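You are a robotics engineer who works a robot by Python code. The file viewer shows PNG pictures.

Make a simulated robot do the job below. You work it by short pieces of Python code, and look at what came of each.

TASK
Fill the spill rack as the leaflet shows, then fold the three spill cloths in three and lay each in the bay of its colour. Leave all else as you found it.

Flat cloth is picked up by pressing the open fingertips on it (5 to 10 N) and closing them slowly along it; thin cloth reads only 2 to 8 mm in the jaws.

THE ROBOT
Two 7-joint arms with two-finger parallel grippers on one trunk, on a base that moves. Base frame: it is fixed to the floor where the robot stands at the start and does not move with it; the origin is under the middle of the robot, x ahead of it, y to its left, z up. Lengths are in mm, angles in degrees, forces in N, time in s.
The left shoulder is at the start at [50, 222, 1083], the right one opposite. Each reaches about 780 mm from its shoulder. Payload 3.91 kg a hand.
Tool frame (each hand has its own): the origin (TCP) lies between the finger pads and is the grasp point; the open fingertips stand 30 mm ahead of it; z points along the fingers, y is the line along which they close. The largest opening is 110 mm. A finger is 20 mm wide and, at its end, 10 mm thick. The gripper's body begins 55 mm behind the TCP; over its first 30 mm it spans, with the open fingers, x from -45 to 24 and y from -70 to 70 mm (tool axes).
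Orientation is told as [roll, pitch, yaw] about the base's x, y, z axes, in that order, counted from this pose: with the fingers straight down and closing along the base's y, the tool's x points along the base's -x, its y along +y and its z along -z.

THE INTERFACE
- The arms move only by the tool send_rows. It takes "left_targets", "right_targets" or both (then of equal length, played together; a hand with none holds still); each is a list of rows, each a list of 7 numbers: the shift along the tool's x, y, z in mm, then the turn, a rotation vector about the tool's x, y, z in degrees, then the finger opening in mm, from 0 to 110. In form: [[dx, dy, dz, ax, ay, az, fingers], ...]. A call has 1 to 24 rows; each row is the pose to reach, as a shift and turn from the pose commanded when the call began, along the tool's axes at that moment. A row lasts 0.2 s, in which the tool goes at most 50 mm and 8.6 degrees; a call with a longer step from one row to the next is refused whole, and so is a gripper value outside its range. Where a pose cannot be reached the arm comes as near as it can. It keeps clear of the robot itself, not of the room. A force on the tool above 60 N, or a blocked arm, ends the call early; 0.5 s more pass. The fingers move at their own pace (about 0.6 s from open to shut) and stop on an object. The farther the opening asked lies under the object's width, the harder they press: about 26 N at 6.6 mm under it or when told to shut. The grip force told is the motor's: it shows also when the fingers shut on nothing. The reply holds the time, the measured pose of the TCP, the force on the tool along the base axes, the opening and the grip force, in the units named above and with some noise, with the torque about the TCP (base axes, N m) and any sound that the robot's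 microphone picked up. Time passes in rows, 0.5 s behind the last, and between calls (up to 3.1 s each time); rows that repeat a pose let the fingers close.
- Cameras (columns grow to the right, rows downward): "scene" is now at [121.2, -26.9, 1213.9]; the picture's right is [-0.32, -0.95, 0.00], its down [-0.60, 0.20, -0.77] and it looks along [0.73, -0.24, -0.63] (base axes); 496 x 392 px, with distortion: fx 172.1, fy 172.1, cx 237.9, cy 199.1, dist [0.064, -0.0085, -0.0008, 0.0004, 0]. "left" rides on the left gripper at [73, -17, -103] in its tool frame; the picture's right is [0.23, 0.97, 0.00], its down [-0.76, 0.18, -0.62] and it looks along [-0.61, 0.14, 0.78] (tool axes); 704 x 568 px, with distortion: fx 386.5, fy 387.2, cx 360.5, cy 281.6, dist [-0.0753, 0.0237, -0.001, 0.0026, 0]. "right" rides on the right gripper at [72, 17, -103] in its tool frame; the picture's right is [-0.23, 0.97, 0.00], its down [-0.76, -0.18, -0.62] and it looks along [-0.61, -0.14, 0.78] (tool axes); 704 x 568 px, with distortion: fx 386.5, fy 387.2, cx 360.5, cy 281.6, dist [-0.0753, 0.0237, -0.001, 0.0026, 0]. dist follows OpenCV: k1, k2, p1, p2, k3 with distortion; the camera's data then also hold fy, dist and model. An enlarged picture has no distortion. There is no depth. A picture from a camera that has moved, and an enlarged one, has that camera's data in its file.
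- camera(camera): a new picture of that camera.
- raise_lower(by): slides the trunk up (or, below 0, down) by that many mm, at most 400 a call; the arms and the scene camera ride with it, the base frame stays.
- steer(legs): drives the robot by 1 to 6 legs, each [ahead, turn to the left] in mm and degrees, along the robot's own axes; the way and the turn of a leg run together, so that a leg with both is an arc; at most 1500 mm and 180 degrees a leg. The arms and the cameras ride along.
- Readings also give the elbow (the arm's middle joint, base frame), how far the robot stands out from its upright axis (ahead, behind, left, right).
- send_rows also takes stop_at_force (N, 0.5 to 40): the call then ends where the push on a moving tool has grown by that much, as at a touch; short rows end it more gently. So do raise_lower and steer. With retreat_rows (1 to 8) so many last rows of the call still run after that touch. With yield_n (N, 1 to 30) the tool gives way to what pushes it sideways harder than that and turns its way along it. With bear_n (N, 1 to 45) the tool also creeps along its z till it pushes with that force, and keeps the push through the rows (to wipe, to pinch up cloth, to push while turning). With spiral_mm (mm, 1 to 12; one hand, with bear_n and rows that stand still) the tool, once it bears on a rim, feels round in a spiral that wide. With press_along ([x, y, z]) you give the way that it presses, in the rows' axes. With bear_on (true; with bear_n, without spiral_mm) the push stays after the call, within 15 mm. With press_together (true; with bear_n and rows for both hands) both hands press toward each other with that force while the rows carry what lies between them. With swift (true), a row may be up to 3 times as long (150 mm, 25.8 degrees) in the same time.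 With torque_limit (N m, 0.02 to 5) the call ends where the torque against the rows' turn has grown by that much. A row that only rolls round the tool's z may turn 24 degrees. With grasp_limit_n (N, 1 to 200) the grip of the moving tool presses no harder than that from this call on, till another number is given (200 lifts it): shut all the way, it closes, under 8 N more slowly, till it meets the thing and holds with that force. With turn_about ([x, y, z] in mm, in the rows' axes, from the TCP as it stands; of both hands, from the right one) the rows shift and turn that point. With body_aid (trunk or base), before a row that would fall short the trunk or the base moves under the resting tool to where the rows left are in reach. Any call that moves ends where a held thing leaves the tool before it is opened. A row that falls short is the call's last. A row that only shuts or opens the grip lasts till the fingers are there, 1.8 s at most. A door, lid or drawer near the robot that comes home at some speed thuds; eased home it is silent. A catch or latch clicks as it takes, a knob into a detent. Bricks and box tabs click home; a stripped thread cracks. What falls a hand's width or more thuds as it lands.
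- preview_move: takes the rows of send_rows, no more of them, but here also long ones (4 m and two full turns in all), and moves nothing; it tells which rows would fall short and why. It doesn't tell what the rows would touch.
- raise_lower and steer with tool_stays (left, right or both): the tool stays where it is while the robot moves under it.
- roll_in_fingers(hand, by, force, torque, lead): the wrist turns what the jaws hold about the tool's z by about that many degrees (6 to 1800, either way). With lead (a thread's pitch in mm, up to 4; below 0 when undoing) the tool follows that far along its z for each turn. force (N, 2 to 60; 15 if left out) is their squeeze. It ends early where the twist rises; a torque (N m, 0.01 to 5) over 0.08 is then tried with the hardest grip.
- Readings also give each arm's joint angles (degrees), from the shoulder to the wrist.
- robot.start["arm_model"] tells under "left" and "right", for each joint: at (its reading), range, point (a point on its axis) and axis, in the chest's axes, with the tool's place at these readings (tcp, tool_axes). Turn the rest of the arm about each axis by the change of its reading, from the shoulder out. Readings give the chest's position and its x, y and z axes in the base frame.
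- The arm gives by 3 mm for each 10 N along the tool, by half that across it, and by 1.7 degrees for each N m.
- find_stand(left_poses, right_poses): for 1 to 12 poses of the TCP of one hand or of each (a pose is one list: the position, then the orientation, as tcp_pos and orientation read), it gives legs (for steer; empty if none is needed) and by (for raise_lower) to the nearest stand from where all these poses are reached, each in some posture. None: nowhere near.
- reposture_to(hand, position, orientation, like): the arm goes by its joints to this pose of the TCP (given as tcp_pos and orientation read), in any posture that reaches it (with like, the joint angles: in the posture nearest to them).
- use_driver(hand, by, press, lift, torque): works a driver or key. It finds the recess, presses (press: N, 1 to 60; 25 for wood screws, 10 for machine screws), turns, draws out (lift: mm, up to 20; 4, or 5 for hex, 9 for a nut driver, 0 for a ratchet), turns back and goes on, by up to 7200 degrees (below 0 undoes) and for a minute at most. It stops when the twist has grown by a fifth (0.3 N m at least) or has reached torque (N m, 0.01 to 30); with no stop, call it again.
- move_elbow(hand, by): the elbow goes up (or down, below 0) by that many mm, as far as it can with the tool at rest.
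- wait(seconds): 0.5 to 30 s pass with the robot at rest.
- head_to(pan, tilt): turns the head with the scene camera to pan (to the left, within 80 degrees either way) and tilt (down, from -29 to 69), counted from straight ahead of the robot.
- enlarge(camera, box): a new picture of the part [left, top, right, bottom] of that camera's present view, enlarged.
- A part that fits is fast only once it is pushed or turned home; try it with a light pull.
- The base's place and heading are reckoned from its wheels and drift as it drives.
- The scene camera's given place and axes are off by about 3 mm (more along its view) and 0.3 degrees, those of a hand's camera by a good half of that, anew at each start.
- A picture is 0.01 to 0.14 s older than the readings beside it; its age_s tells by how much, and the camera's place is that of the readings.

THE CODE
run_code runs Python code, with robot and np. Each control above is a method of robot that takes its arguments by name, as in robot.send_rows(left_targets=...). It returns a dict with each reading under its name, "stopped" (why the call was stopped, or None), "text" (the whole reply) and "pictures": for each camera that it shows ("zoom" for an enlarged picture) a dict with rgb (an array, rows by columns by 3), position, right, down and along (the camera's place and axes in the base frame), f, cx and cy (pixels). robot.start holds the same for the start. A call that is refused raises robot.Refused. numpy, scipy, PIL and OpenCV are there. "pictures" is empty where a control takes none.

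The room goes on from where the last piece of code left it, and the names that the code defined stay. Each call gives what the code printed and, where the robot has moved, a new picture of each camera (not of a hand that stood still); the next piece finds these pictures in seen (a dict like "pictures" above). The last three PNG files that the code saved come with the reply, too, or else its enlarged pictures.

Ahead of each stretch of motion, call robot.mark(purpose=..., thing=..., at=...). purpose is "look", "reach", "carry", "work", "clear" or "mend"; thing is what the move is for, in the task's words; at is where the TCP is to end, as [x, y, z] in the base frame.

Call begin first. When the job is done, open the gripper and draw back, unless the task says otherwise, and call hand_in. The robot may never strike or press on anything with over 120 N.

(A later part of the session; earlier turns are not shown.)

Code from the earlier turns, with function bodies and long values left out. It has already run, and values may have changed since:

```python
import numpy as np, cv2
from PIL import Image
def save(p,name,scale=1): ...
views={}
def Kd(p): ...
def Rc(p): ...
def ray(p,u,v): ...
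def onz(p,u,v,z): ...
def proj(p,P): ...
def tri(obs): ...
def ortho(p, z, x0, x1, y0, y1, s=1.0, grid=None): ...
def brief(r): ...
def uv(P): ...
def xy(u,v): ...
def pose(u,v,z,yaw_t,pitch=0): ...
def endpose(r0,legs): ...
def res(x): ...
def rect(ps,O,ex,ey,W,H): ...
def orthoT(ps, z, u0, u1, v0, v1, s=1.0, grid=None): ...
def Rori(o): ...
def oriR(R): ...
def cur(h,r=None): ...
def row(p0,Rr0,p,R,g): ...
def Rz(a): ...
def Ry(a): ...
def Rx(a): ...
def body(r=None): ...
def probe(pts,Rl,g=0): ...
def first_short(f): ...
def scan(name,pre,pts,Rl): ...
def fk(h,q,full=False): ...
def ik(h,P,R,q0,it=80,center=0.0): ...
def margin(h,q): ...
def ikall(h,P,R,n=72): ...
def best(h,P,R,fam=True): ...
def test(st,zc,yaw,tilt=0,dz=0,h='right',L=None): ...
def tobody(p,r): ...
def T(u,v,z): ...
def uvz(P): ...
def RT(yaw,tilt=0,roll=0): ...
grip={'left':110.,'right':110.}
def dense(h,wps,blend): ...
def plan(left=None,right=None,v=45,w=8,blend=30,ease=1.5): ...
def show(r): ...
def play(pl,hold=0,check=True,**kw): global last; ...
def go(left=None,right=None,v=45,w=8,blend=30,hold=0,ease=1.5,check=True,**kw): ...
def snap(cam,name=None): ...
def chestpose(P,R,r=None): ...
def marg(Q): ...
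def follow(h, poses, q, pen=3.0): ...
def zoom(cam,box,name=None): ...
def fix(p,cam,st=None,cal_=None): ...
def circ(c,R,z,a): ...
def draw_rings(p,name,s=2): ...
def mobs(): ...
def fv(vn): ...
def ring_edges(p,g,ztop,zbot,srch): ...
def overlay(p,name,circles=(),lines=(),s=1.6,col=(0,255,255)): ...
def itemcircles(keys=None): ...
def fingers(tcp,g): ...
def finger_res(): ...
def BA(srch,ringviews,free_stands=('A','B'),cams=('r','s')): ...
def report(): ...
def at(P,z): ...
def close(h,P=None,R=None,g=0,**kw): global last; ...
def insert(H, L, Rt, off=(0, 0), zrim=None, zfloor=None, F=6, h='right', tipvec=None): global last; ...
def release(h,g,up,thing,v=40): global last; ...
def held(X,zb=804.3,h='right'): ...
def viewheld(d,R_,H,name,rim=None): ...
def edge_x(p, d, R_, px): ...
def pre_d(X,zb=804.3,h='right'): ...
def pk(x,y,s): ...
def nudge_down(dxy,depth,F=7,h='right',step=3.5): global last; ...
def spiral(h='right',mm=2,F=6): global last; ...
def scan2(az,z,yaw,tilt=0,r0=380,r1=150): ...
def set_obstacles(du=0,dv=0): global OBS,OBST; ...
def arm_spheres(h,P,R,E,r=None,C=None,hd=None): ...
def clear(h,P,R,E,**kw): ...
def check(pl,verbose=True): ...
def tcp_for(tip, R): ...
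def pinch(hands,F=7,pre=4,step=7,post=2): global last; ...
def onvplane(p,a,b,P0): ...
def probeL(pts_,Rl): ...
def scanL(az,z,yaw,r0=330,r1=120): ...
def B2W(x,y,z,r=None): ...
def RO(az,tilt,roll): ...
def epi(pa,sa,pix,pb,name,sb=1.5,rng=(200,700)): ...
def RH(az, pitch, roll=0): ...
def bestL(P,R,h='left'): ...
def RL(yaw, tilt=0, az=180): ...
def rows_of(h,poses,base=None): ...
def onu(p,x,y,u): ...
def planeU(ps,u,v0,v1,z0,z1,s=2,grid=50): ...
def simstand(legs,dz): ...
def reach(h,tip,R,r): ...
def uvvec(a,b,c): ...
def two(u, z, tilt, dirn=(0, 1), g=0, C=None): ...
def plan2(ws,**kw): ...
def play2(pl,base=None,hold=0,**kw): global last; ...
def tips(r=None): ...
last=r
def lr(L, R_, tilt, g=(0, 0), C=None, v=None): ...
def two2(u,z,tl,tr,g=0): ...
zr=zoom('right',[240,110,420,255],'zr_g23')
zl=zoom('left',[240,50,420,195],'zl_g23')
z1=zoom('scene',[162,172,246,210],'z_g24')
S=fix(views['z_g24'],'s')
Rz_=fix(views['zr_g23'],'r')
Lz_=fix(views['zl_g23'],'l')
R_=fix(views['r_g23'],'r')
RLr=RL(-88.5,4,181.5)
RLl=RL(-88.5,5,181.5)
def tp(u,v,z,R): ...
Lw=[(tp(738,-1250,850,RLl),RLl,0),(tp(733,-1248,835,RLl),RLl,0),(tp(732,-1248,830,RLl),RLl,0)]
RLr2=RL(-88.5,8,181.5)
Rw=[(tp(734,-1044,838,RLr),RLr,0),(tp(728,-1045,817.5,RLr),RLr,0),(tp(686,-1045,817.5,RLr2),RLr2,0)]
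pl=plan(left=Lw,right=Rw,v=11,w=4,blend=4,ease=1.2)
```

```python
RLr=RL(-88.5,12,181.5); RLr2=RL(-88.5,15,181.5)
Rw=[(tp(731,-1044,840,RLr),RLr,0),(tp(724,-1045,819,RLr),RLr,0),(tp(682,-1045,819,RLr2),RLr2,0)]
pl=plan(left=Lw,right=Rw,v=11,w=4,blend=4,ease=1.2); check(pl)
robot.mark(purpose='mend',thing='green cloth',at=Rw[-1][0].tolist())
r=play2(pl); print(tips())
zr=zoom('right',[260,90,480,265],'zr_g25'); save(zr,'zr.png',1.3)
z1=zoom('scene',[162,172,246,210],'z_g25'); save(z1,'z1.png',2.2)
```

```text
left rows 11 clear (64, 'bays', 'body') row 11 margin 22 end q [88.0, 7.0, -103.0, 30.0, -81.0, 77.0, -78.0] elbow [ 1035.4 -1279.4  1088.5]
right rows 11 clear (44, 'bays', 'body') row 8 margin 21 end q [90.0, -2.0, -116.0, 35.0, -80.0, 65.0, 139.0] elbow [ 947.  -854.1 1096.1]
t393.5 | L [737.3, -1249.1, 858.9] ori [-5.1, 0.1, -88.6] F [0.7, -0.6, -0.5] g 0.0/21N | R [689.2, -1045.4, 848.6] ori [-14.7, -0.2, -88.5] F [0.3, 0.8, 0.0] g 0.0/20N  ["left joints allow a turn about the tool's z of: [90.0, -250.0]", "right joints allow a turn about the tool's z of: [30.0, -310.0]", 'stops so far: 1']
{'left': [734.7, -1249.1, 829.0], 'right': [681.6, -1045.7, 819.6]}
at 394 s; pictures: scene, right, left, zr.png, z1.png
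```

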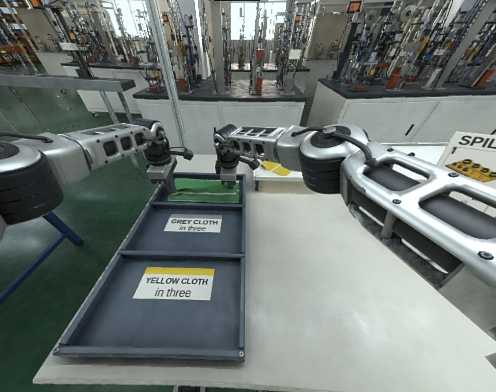

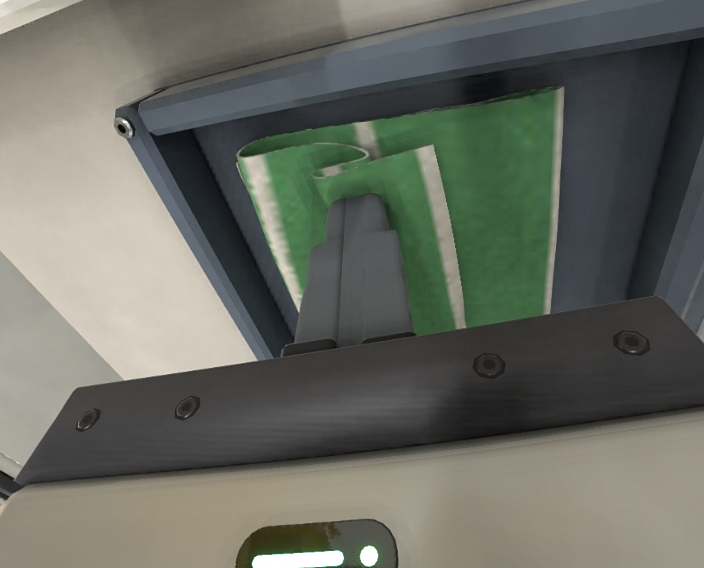

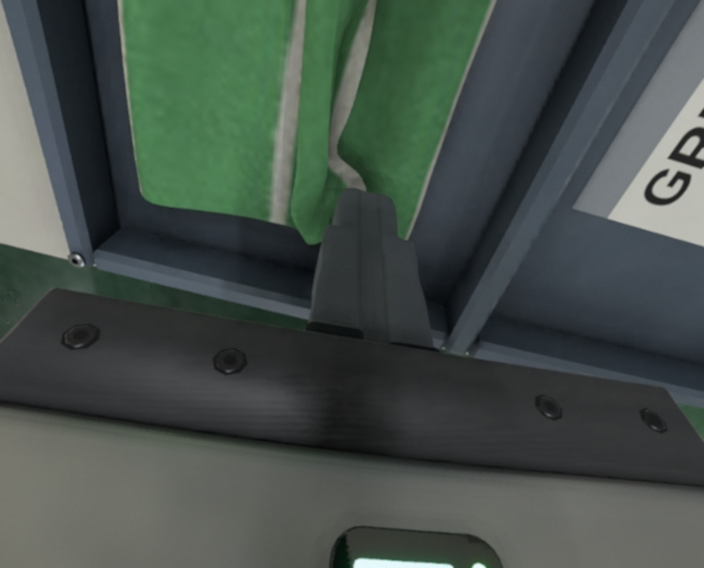

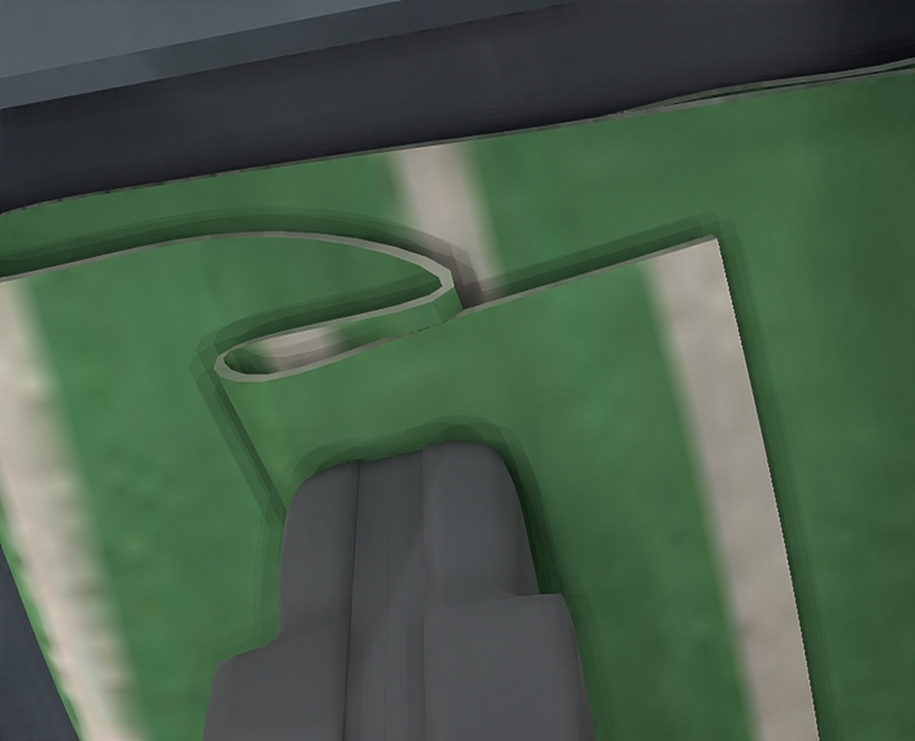

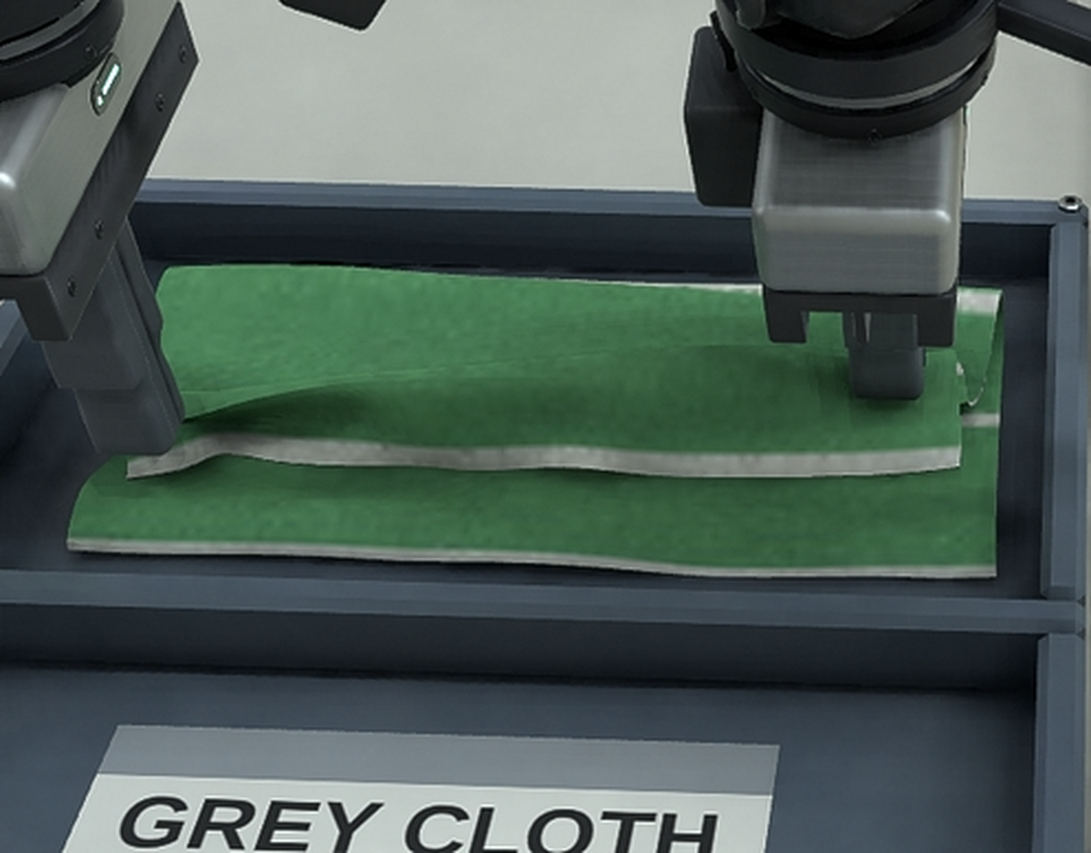

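```python
RLr3=RL(-88.5,9,181.5)
Lw=[(tp(732,-1248,824,RLl),RLl,0),(tp(729,-1248,819,RLl),RLl,0),(tp(728,-1248,813,RLl),RLl,0)]
Rw=[(tp(684,-1044,828,RLr2),RLr2,0),(tp(703,-1040,828,RLr3),RLr3,0),(tp(705,-1040,814,RLr3),RLr3,0)]
pl=plan(left=Lw,right=Rw,v=11,w=4,blend=5,ease=1.2); check(pl)
robot.mark(purpose='mend',thing='green cloth',at=Rw[-1][0].tolist())
r=play2(pl); print(tips())
def drag(d,F=2.5,n=3,pre=1,g=None,**kw):
    # d: hand -> (du,dv); slide under a light push
    global last
    args={}
    for h,(du,dv) in d.items():
        P,R=cur(h); gg=grip[h] if g is None else g
        args[h+'_targets']=rows_of(h,[(P,R,grip[h])]*pre+[(P+uvvec(du,dv,0)*(i+1)/n,R,grip[h]+(gg-grip[h])*(i+1)/n) for i in range(n)]); grip[h]=gg
    h0=list(d)[0]; dn=(cur(h0)[1].T@np.array([0,0,-1.])).tolist()
    r=robot.send_rows(**args,bear_n=F,press_along=dn,**kw); last=r; show(r); return r
r=drag({'left':(9,-3),'right':(15,4)},F=2.5,n=2,pre=1); print(tips())
zr=zoom('right',[230,80,520,290],'zr_g26'); save(zr,'zr.png',1.2)
z1=zoom('scene',[162,172,246,210],'z_g26'); save(z1,'z1.png',2.2)
a=orthoT([fix(snap('right','r_g26'),'r')],809,610,800,-1150,-980,s=3,grid=20); b=orthoT([fix(snap('left','l_g26'),'l')],809,610,800,-1310,-1140,s=3,grid=20)
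Image.fromarray(np.hstack([b,a])).save('o1.png')
```

```text
left rows 5 clear (47, 'bays', 'body') row 5 margin 14 end q [86.0, 4.0, -105.0, 22.0, -78.0, 75.0, -82.0] elbow [ 1032.1 -1260.9  1076.9]
right rows 5 clear (45, 'bays', 'body') row 5 margin 22 end q [89.0, -0.0, -112.0, 37.0, -79.0, 70.0, 138.0] elbow [ 945.  -846.3 1093.7]
t395.0 | L [729.4, -1247.3, 843.6] ori [-5.1, 0.1, -88.6] F [0.4, 0.1, -0.7] g 0.0/20N | R [711.9, -1040.0, 843.1] ori [-9.2, 0.1, -88.5] F [-0.5, -0.3, 0.4] g 0.0/20N  ["left joints allow a turn about the tool's z of: [90.0, -250.0]", "right joints allow a turn about the tool's z of: [30.0, -310.0]", 'stops so far: 1']
{'left': [726.7, -1247.3, 813.7], 'right': [707.1, -1040.0, 813.5]}
t396.0 | L [739.5, -1250.8, 839.0] ori [-5.3, 0.1, -88.6] F [-0.6, 0.5, 0.1] g 0.0/21N | R [726.2, -1036.5, 840.3] ori [-9.4, 0.0, -88.5] F [-1.1, 0.1, 0.0] g 0.0/21N  ["left joints allow a turn about the tool's z of: [90.0, -250.0]", "right joints allow a turn about the tool's z of: [30.0, -310.0]", 'stops so far: 1']
{'left': [736.8, -1250.8, 809.1], 'right': [721.3, -1036.6, 810.7]}
at 396 s; pictures: scene, right, left, zr.png, z1.png, o1.png
```

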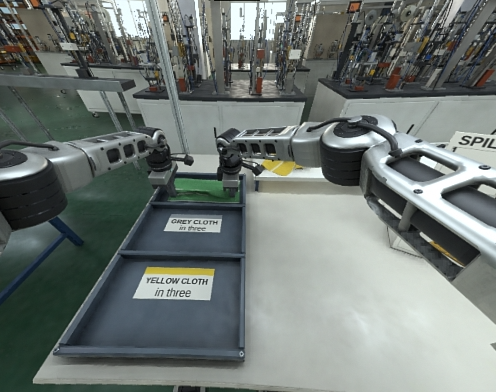

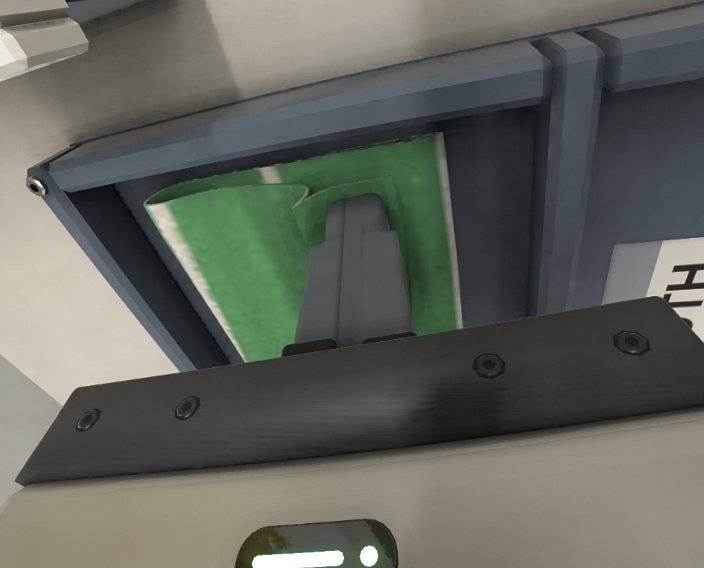

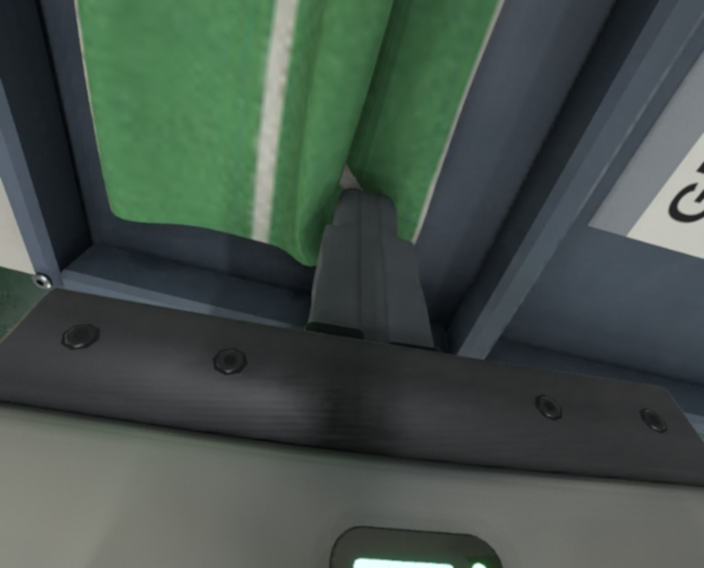

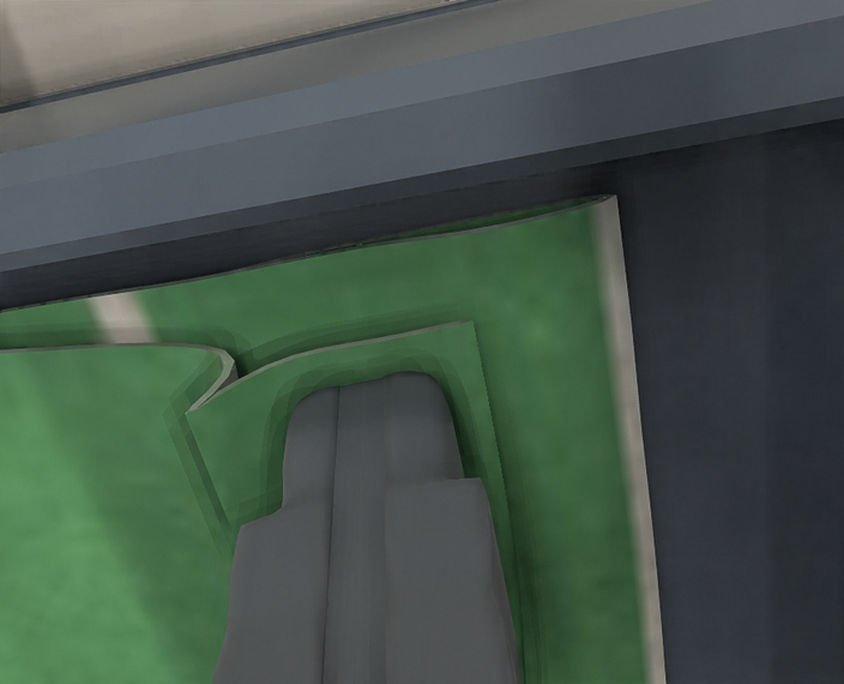

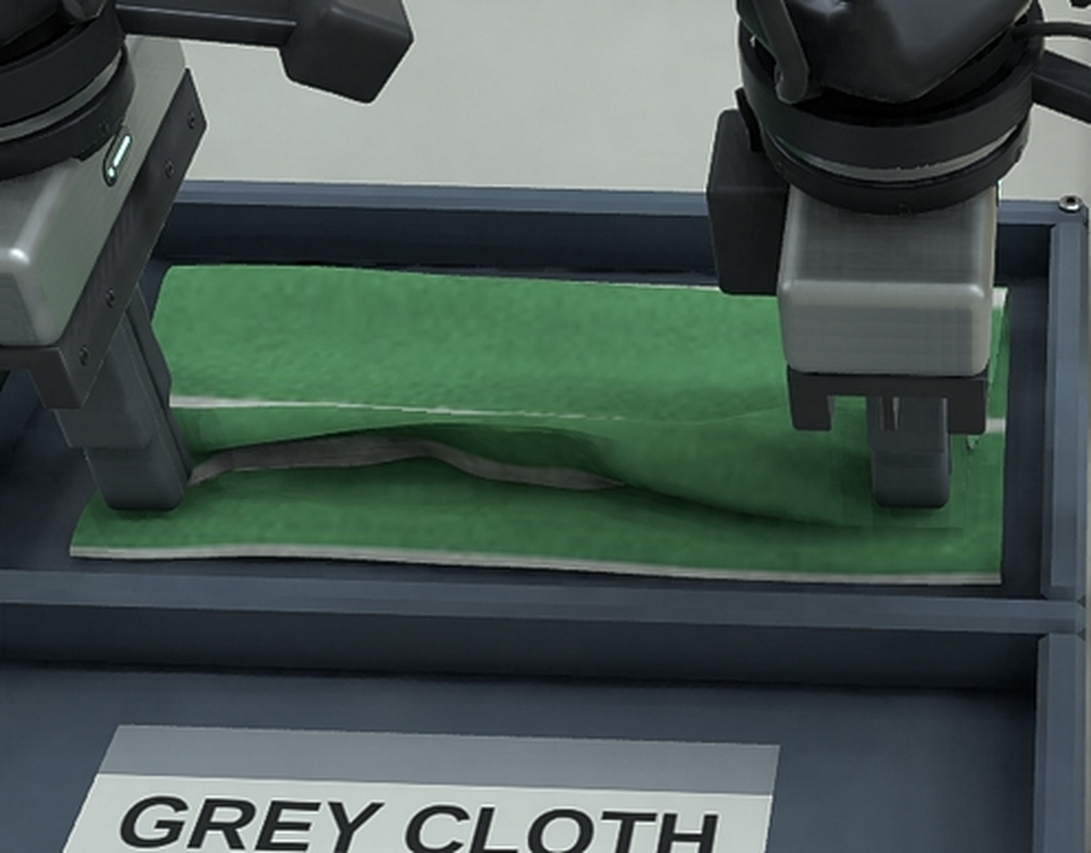

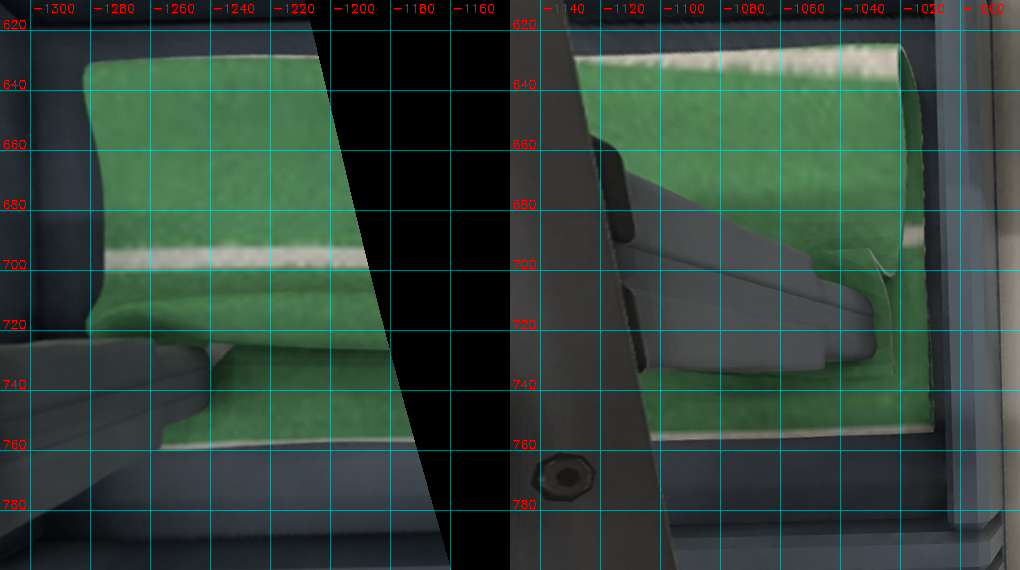

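```python
RLr2=RL(-88.5,15,181.5)
Rw=[(tp(716,-1038,816,RLr3),RLr3,0),(tp(681,-1042,818,RLr2),RLr2,0),(tp(678,-1042,850,RLr2),RLr2,0),(tp(700,-1040,852,RLr3),RLr3,0)]
pl=plan(right=Rw,v=12,w=4,blend=4,ease=1.2); check(pl)
robot.mark(purpose='mend',thing='green cloth',at=Rw[-1][0].tolist())
r=play2(pl); print(tips())
zr=zoom('right',[230,80,520,290],'zr_g27'); save(zr,'zr.png',1.2)
z1=zoom('scene',[162,172,246,210],'z_g27'); save(z1,'z1.png',2.2)
a=orthoT([fix(snap('right','r_g27'),'r')],809,610,800,-1150,-980,s=3,grid=20); b=orthoT([fix(snap('left','l_g27'),'l')],809,610,800,-1310,-1140,s=3,grid=20)
Image.fromarray(np.hstack([b,a])).save('o1.png')
```

```text
right rows 9 clear (45, 'bays', 'body') row 1 margin 22 end q [92.0, -0.0, -110.0, 36.0, -79.0, 74.0, 136.0] elbow [ 944.7 -845.7 1110.8]
t398.1 | L [739.4, -1250.8, 839.2] ori [-5.0, 0.1, -88.7] F [0.4, 0.5, -0.5] g 0.0/20N | R [705.2, -1039.3, 881.5] ori [-8.8, 0.4, -88.6] F [-0.2, -0.4, 0.3] g 0.0/20N  ["right joints allow a turn about the tool's z of: [40.0, -300.0]", 'stops so far: 1']
{'left': [736.8, -1250.8, 809.3], 'right': [700.6, -1039.2, 851.9]}
at 398 s; pictures: scene, right, zr.png, z1.png, o1.png
```

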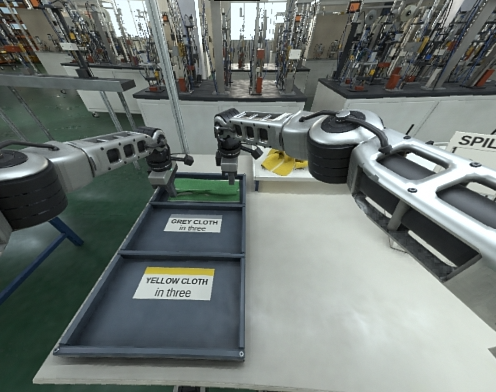

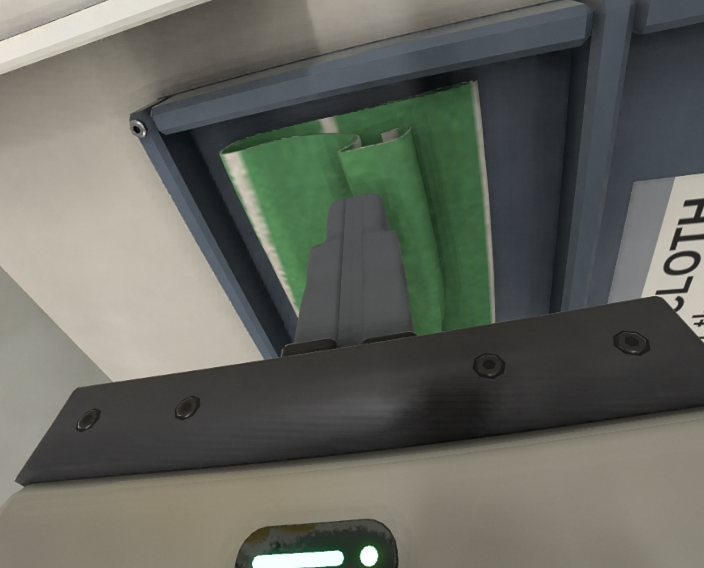

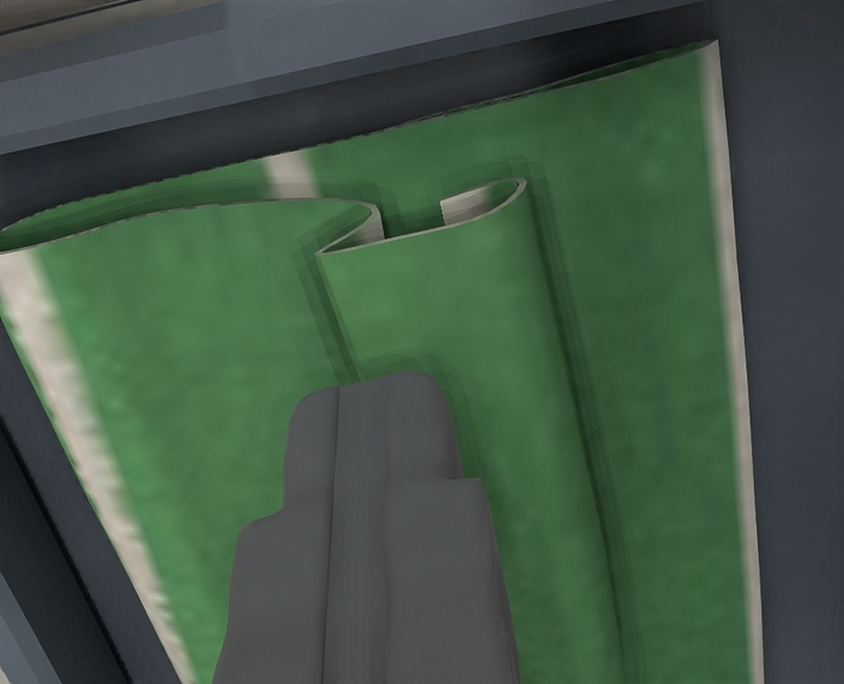

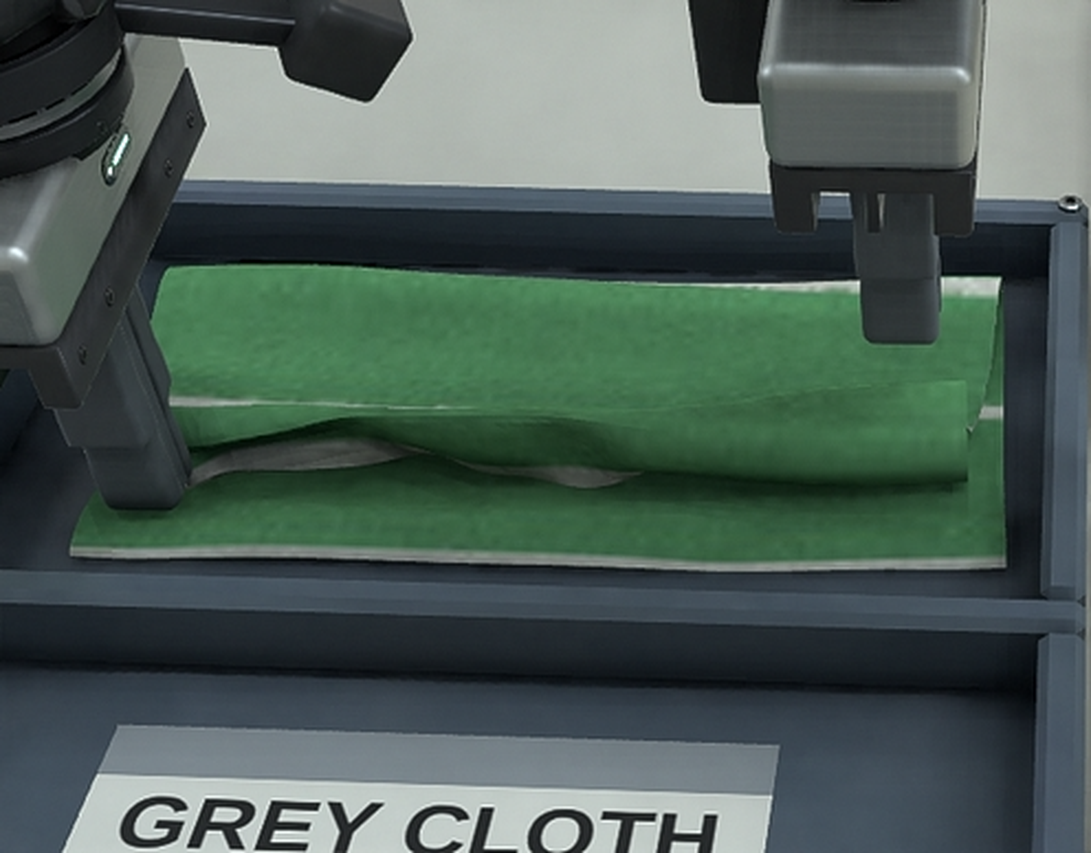

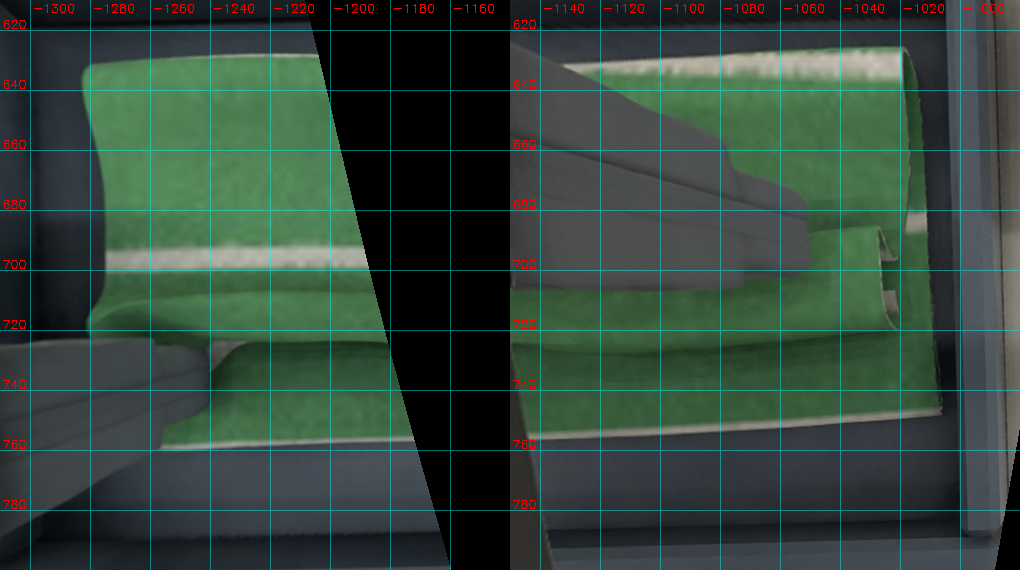

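```python
RLl=RL(-88.5,8,181.5); RLr=RL(-88.5,9,181.5)
P0,R0l=cur('left')
Lw=[(P0+[0,0,30],RLl,12),(tp(721,-1261,842,RLl),RLl,42),(tp(721,-1261,836,RLl),RLl,42)]
Rw=[(tp(703,-1033,848,RLr),RLr,30),(tp(705,-1029,842,RLr),RLr,46),(tp(705,-1029,838,RLr),RLr,46)]
pl=plan(left=Lw,right=Rw,v=14,w=4,blend=5,ease=1.2); check(pl)
robot.mark(purpose='mend',thing='green cloth',at=Lw[-1][0].tolist())
r=play2(pl); print(tips())
z1=zoom('scene',[162,172,246,210],'z_g28'); save(z1,'z1.png',2.2)
zl=zoom('left',[260,110,480,285],'zl_g28'); zr=zoom('right',[240,110,460,285],'zr_g28'); Image.fromarray(np.hstack([zl['rgb'],zr['rgb']])).save('z2.png')
a=orthoT([fix(snap('right','r_g28'),'r')],812,610,800,-1150,-980,s=3,grid=20); b=orthoT([fix(snap('left','l_g28'),'l')],812,610,800,-1310,-1140,s=3,grid=20)
Image.fromarray(np.hstack([b,a])).save('o1.png')
```

```text
left rows 5 clear (50, 'bays', 'body') row 1 margin 21 end q [88.0, 8.0, -104.0, 29.0, -80.0, 74.0, -79.0] elbow [ 1036.8 -1284.3  1091.6]
right rows 5 clear (69, 'bays', 'body') row 5 margin 23 end q [93.0, 3.0, -113.0, 43.0, -78.0, 71.0, 139.0] elbow [ 940.7 -829.3 1112.9]
t399.8 | L [725.7, -1260.7, 866.5] ori [-7.8, -0.1, -88.1] F [-0.6, -1.1, -0.7] g 42.5/0N | R [707.6, -1029.5, 868.6] ori [-8.8, 0.1, -88.6] F [-0.6, 0.7, -0.7] g 46.3/0N  ["left joints allow a turn about the tool's z of: [90.0, -250.0]", "right joints allow a turn about the tool's z of: [30.0, -310.0]", 'stops so far: 1']
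{'left': [721.7, -1260.9, 836.8], 'right': [703.0, -1029.6, 839.0]}
at 400 s; pictures: scene, right, left, z1.png, z2.png, o1.png
```

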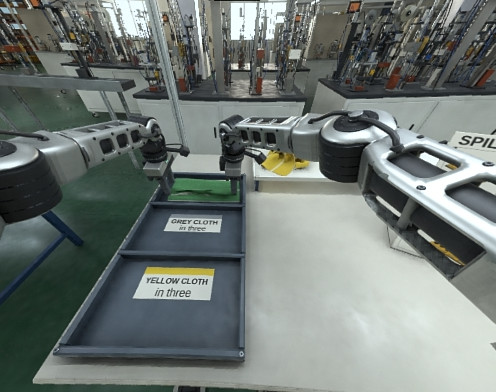

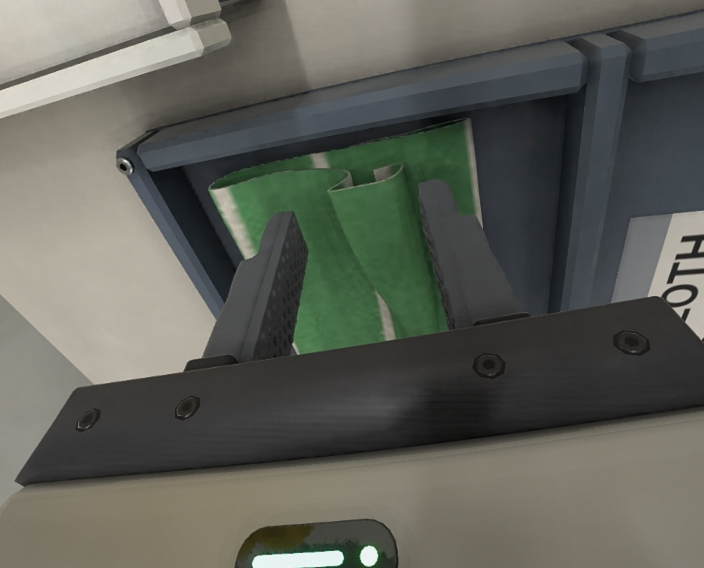

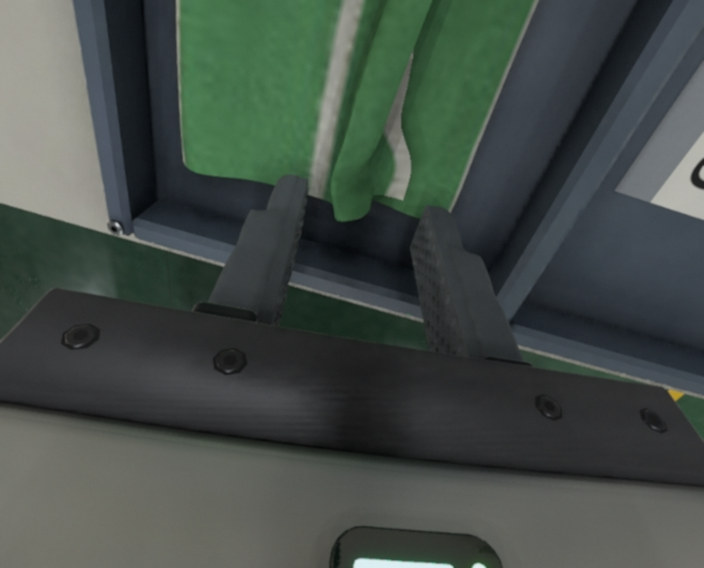

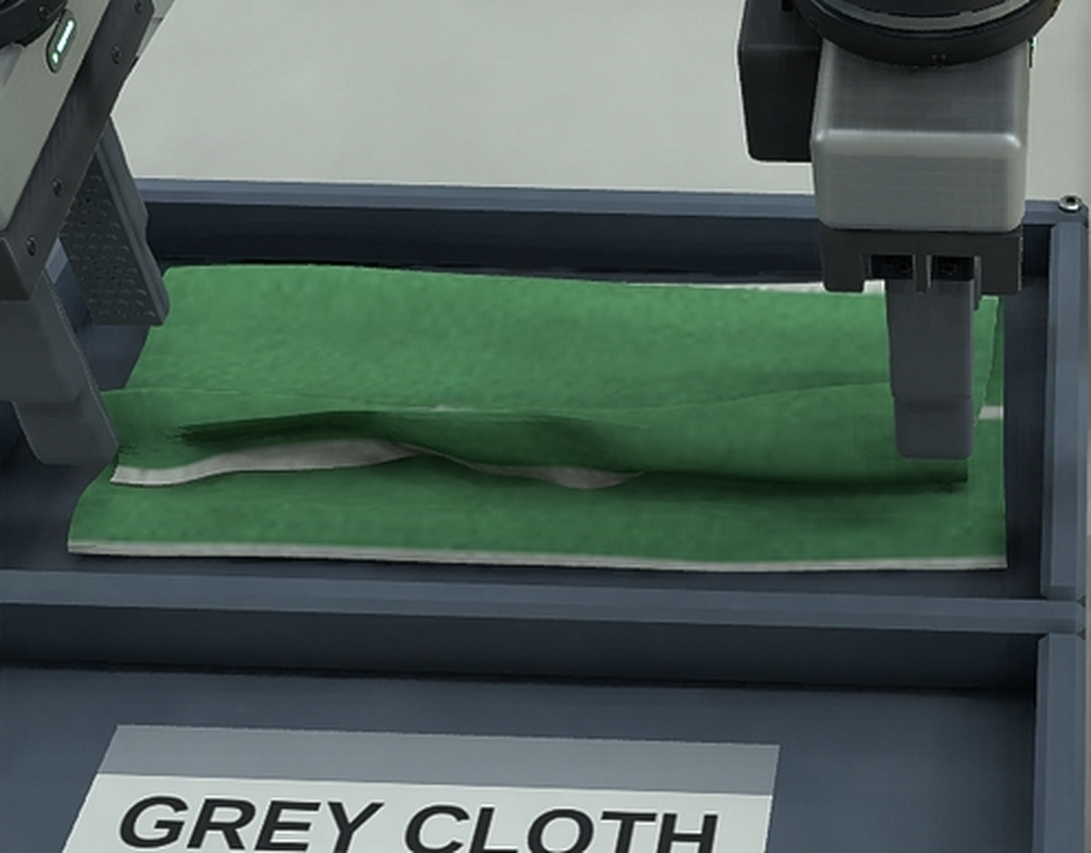

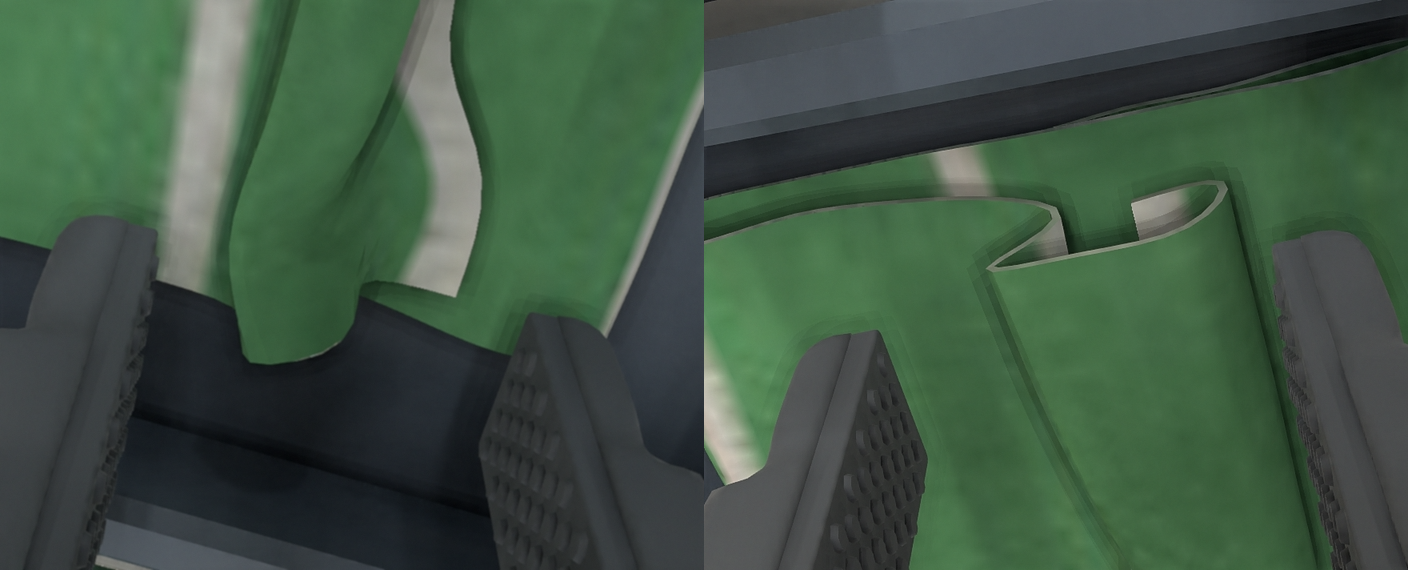

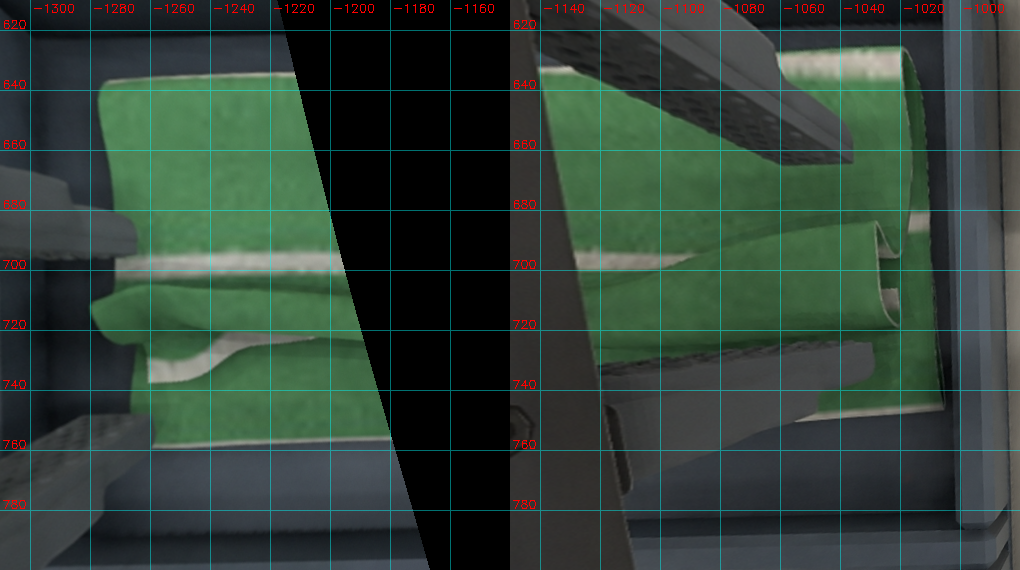

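```python
a=tp(718,-1260,813,RLl); b=tp(704,-1028,815,RLr)
pl=plan(left=[(a,RLl,42)],right=[(b,RLr,46)],v=12,ease=1)
for g in (34,26,18,10,3,0,0,0):
    pl['left'].append((a,RLl,g)); pl['right'].append((b,RLr,g*46/42))
robot.mark(purpose='mend',thing='green cloth',at=((a+b)/2).tolist())
r=play2(pl); print(tips())
z1=zoom('scene',[162,172,246,210],'z_g29'); save(z1,'z1.png',2.2)
zl=zoom('left',[260,110,480,285],'zl_g29'); zr=zoom('right',[240,110,460,285],'zr_g29'); Image.fromarray(np.hstack([zl['rgb'],zr['rgb']])).save('z2.png')
```

```text
t412.9 | L [720.7, -1259.6, 842.5] ori [-8.3, 0.0, -88.6] F [0.3, 0.7, 0.7] g 3.3/9N | R [708.1, -1027.1, 845.6] ori [-9.4, -0.6, -88.6] F [-0.2, 0.7, 2.4] g 3.6/10N  ["left joints allow a turn about the tool's z of: [90.0, -250.0]", "right joints allow a turn about the tool's z of: [30.0, -310.0]", 'stops so far: 1']
{'left': [716.3, -1259.7, 812.8], 'right': [703.2, -1027.5, 816.0]}
at 413 s; pictures: scene, right, left, z1.png, z2.png
```

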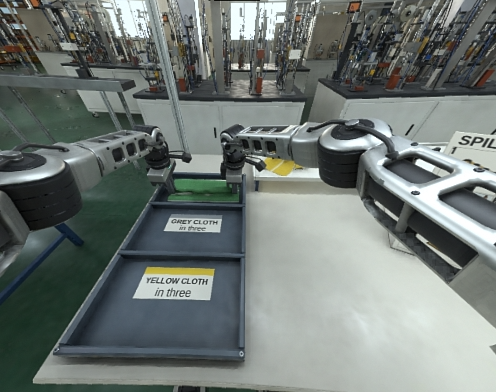

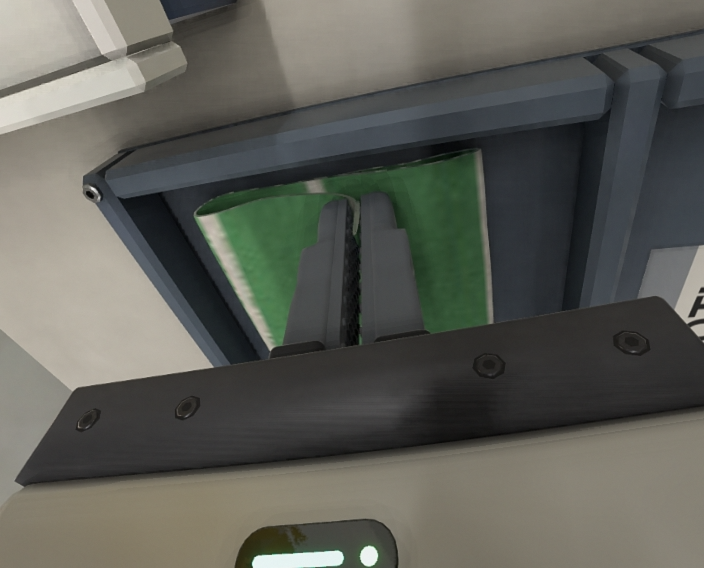

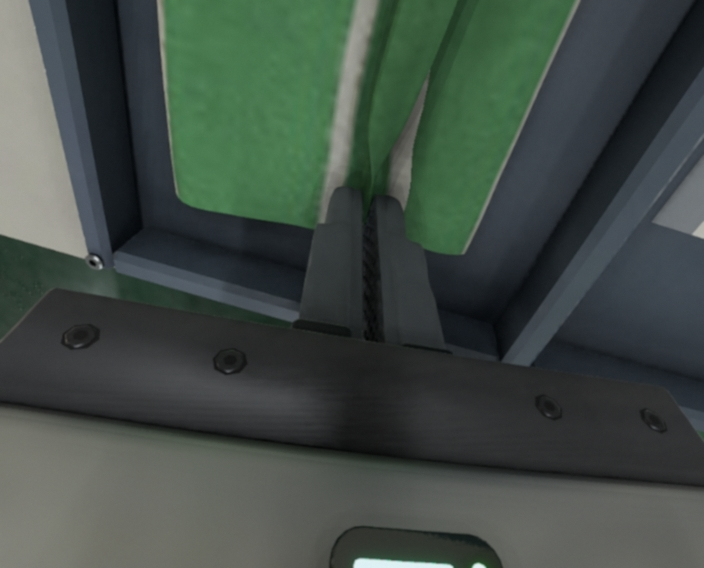

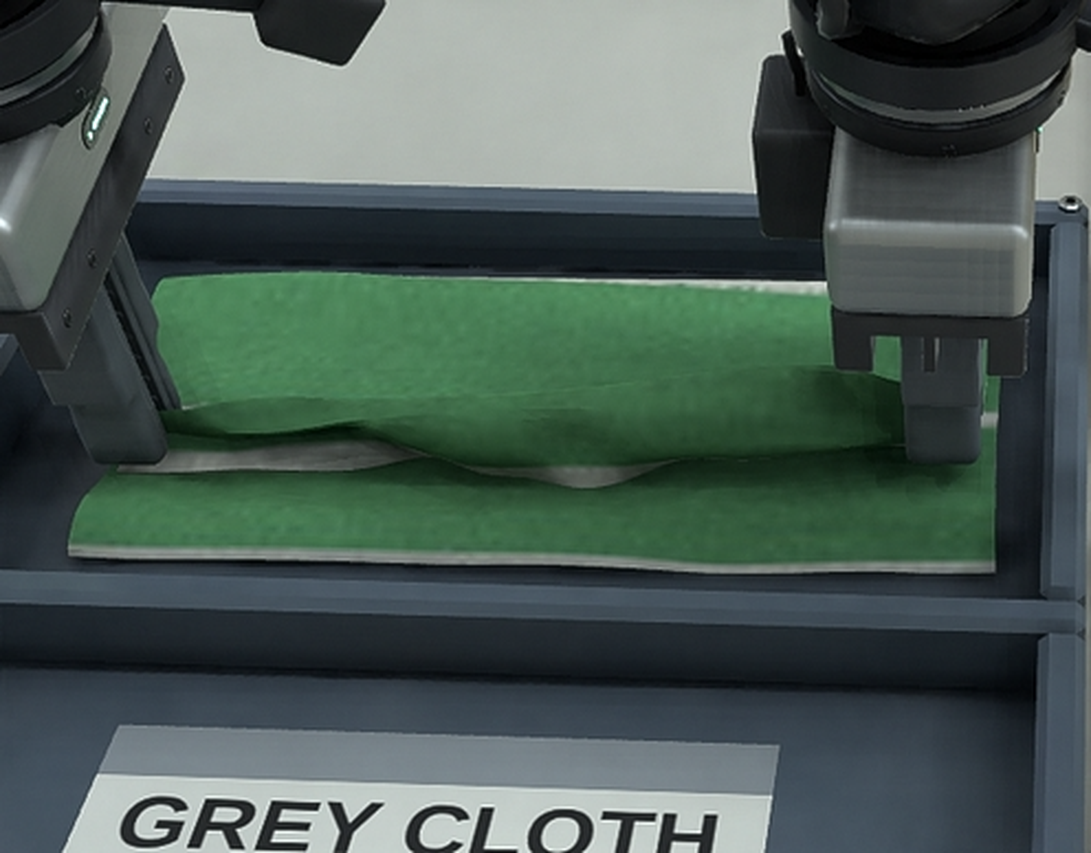

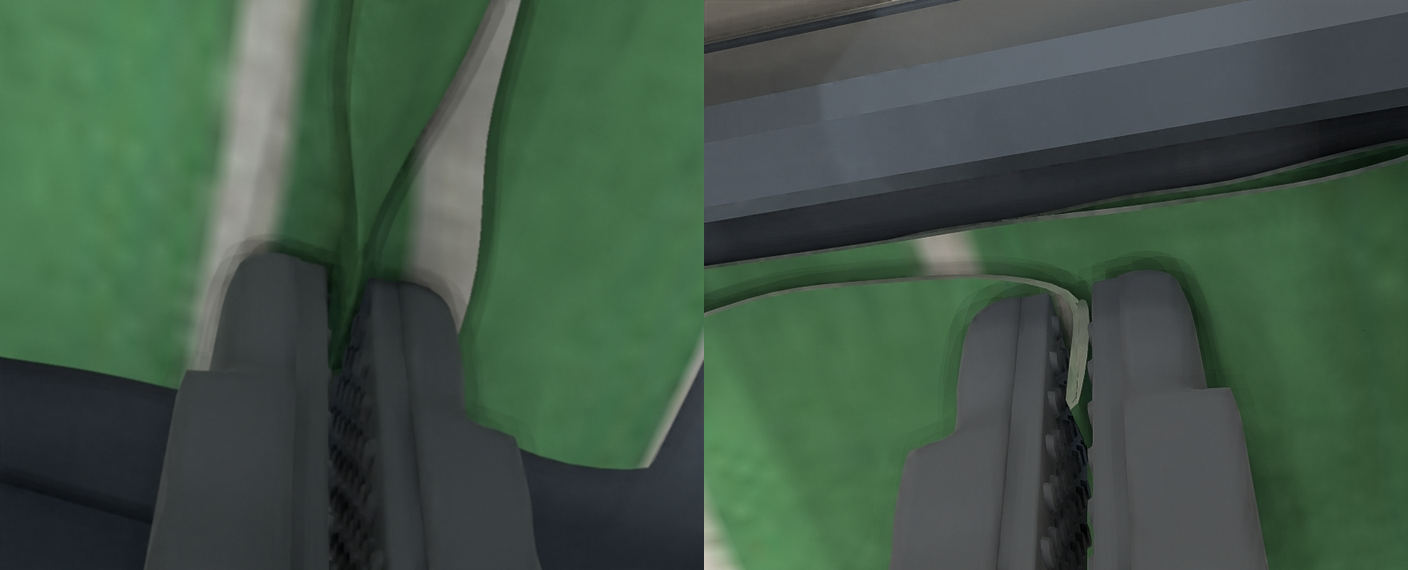

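```python
CL=dict(vc=-1142,sep=231,skew=-0.026,yaw={'left':-88.5,'right':-88.5},dl=14)
w0={h:(cur(h)[0]+uvvec(-2,0,14),cur(h)[1],0) for h in ('left','right')}
ws=[w0,two(695,905,18,C=dict(CL,dl=8)),two(760,1065,20),two(768,1168,26)]
pl=plan2(ws,v=28,w=5,blend=[10,40,40],ease=2.5); check(pl)
robot.mark(purpose='mend',thing='green cloth',at=((ws[-1]['left'][0]+ws[-1]['right'][0])/2).tolist())
r=play2(pl); print(tips())
```

```text
left rows 16 clear (52, 'bays', 'body') row 1 margin 13 end q [128.0, 23.0, -105.0, 56.0, -71.0, 86.0, -67.0] elbow [ 1121.5 -1341.8  1273.6]
right rows 16 clear (55, 'bays', 'body') row 1 margin 19 end q [128.0, 10.0, -101.0, 62.0, -78.0, 91.0, 150.0] elbow [ 994.8 -781.1 1284.8]
t416.6 | L [782.6, -1256.0, 1210.6] ori [-25.7, 0.1, -88.4] F [-0.5, -0.3, 0.0] g 3.3/9N | R [780.6, -1028.6, 1195.0] ori [-26.0, 0.2, -88.3] F [-0.2, -0.4, 0.3] g 3.3/8N  ["left joints allow a turn about the tool's z of: [100.0, -240.0]", "right joints allow a turn about the tool's z of: [20.0, -320.0]", 'stops so far: 1']
{'left': [769.6, -1256.3, 1183.6], 'right': [767.4, -1028.9, 1168.0]}
at 417 s; pictures: scene, right, left
```

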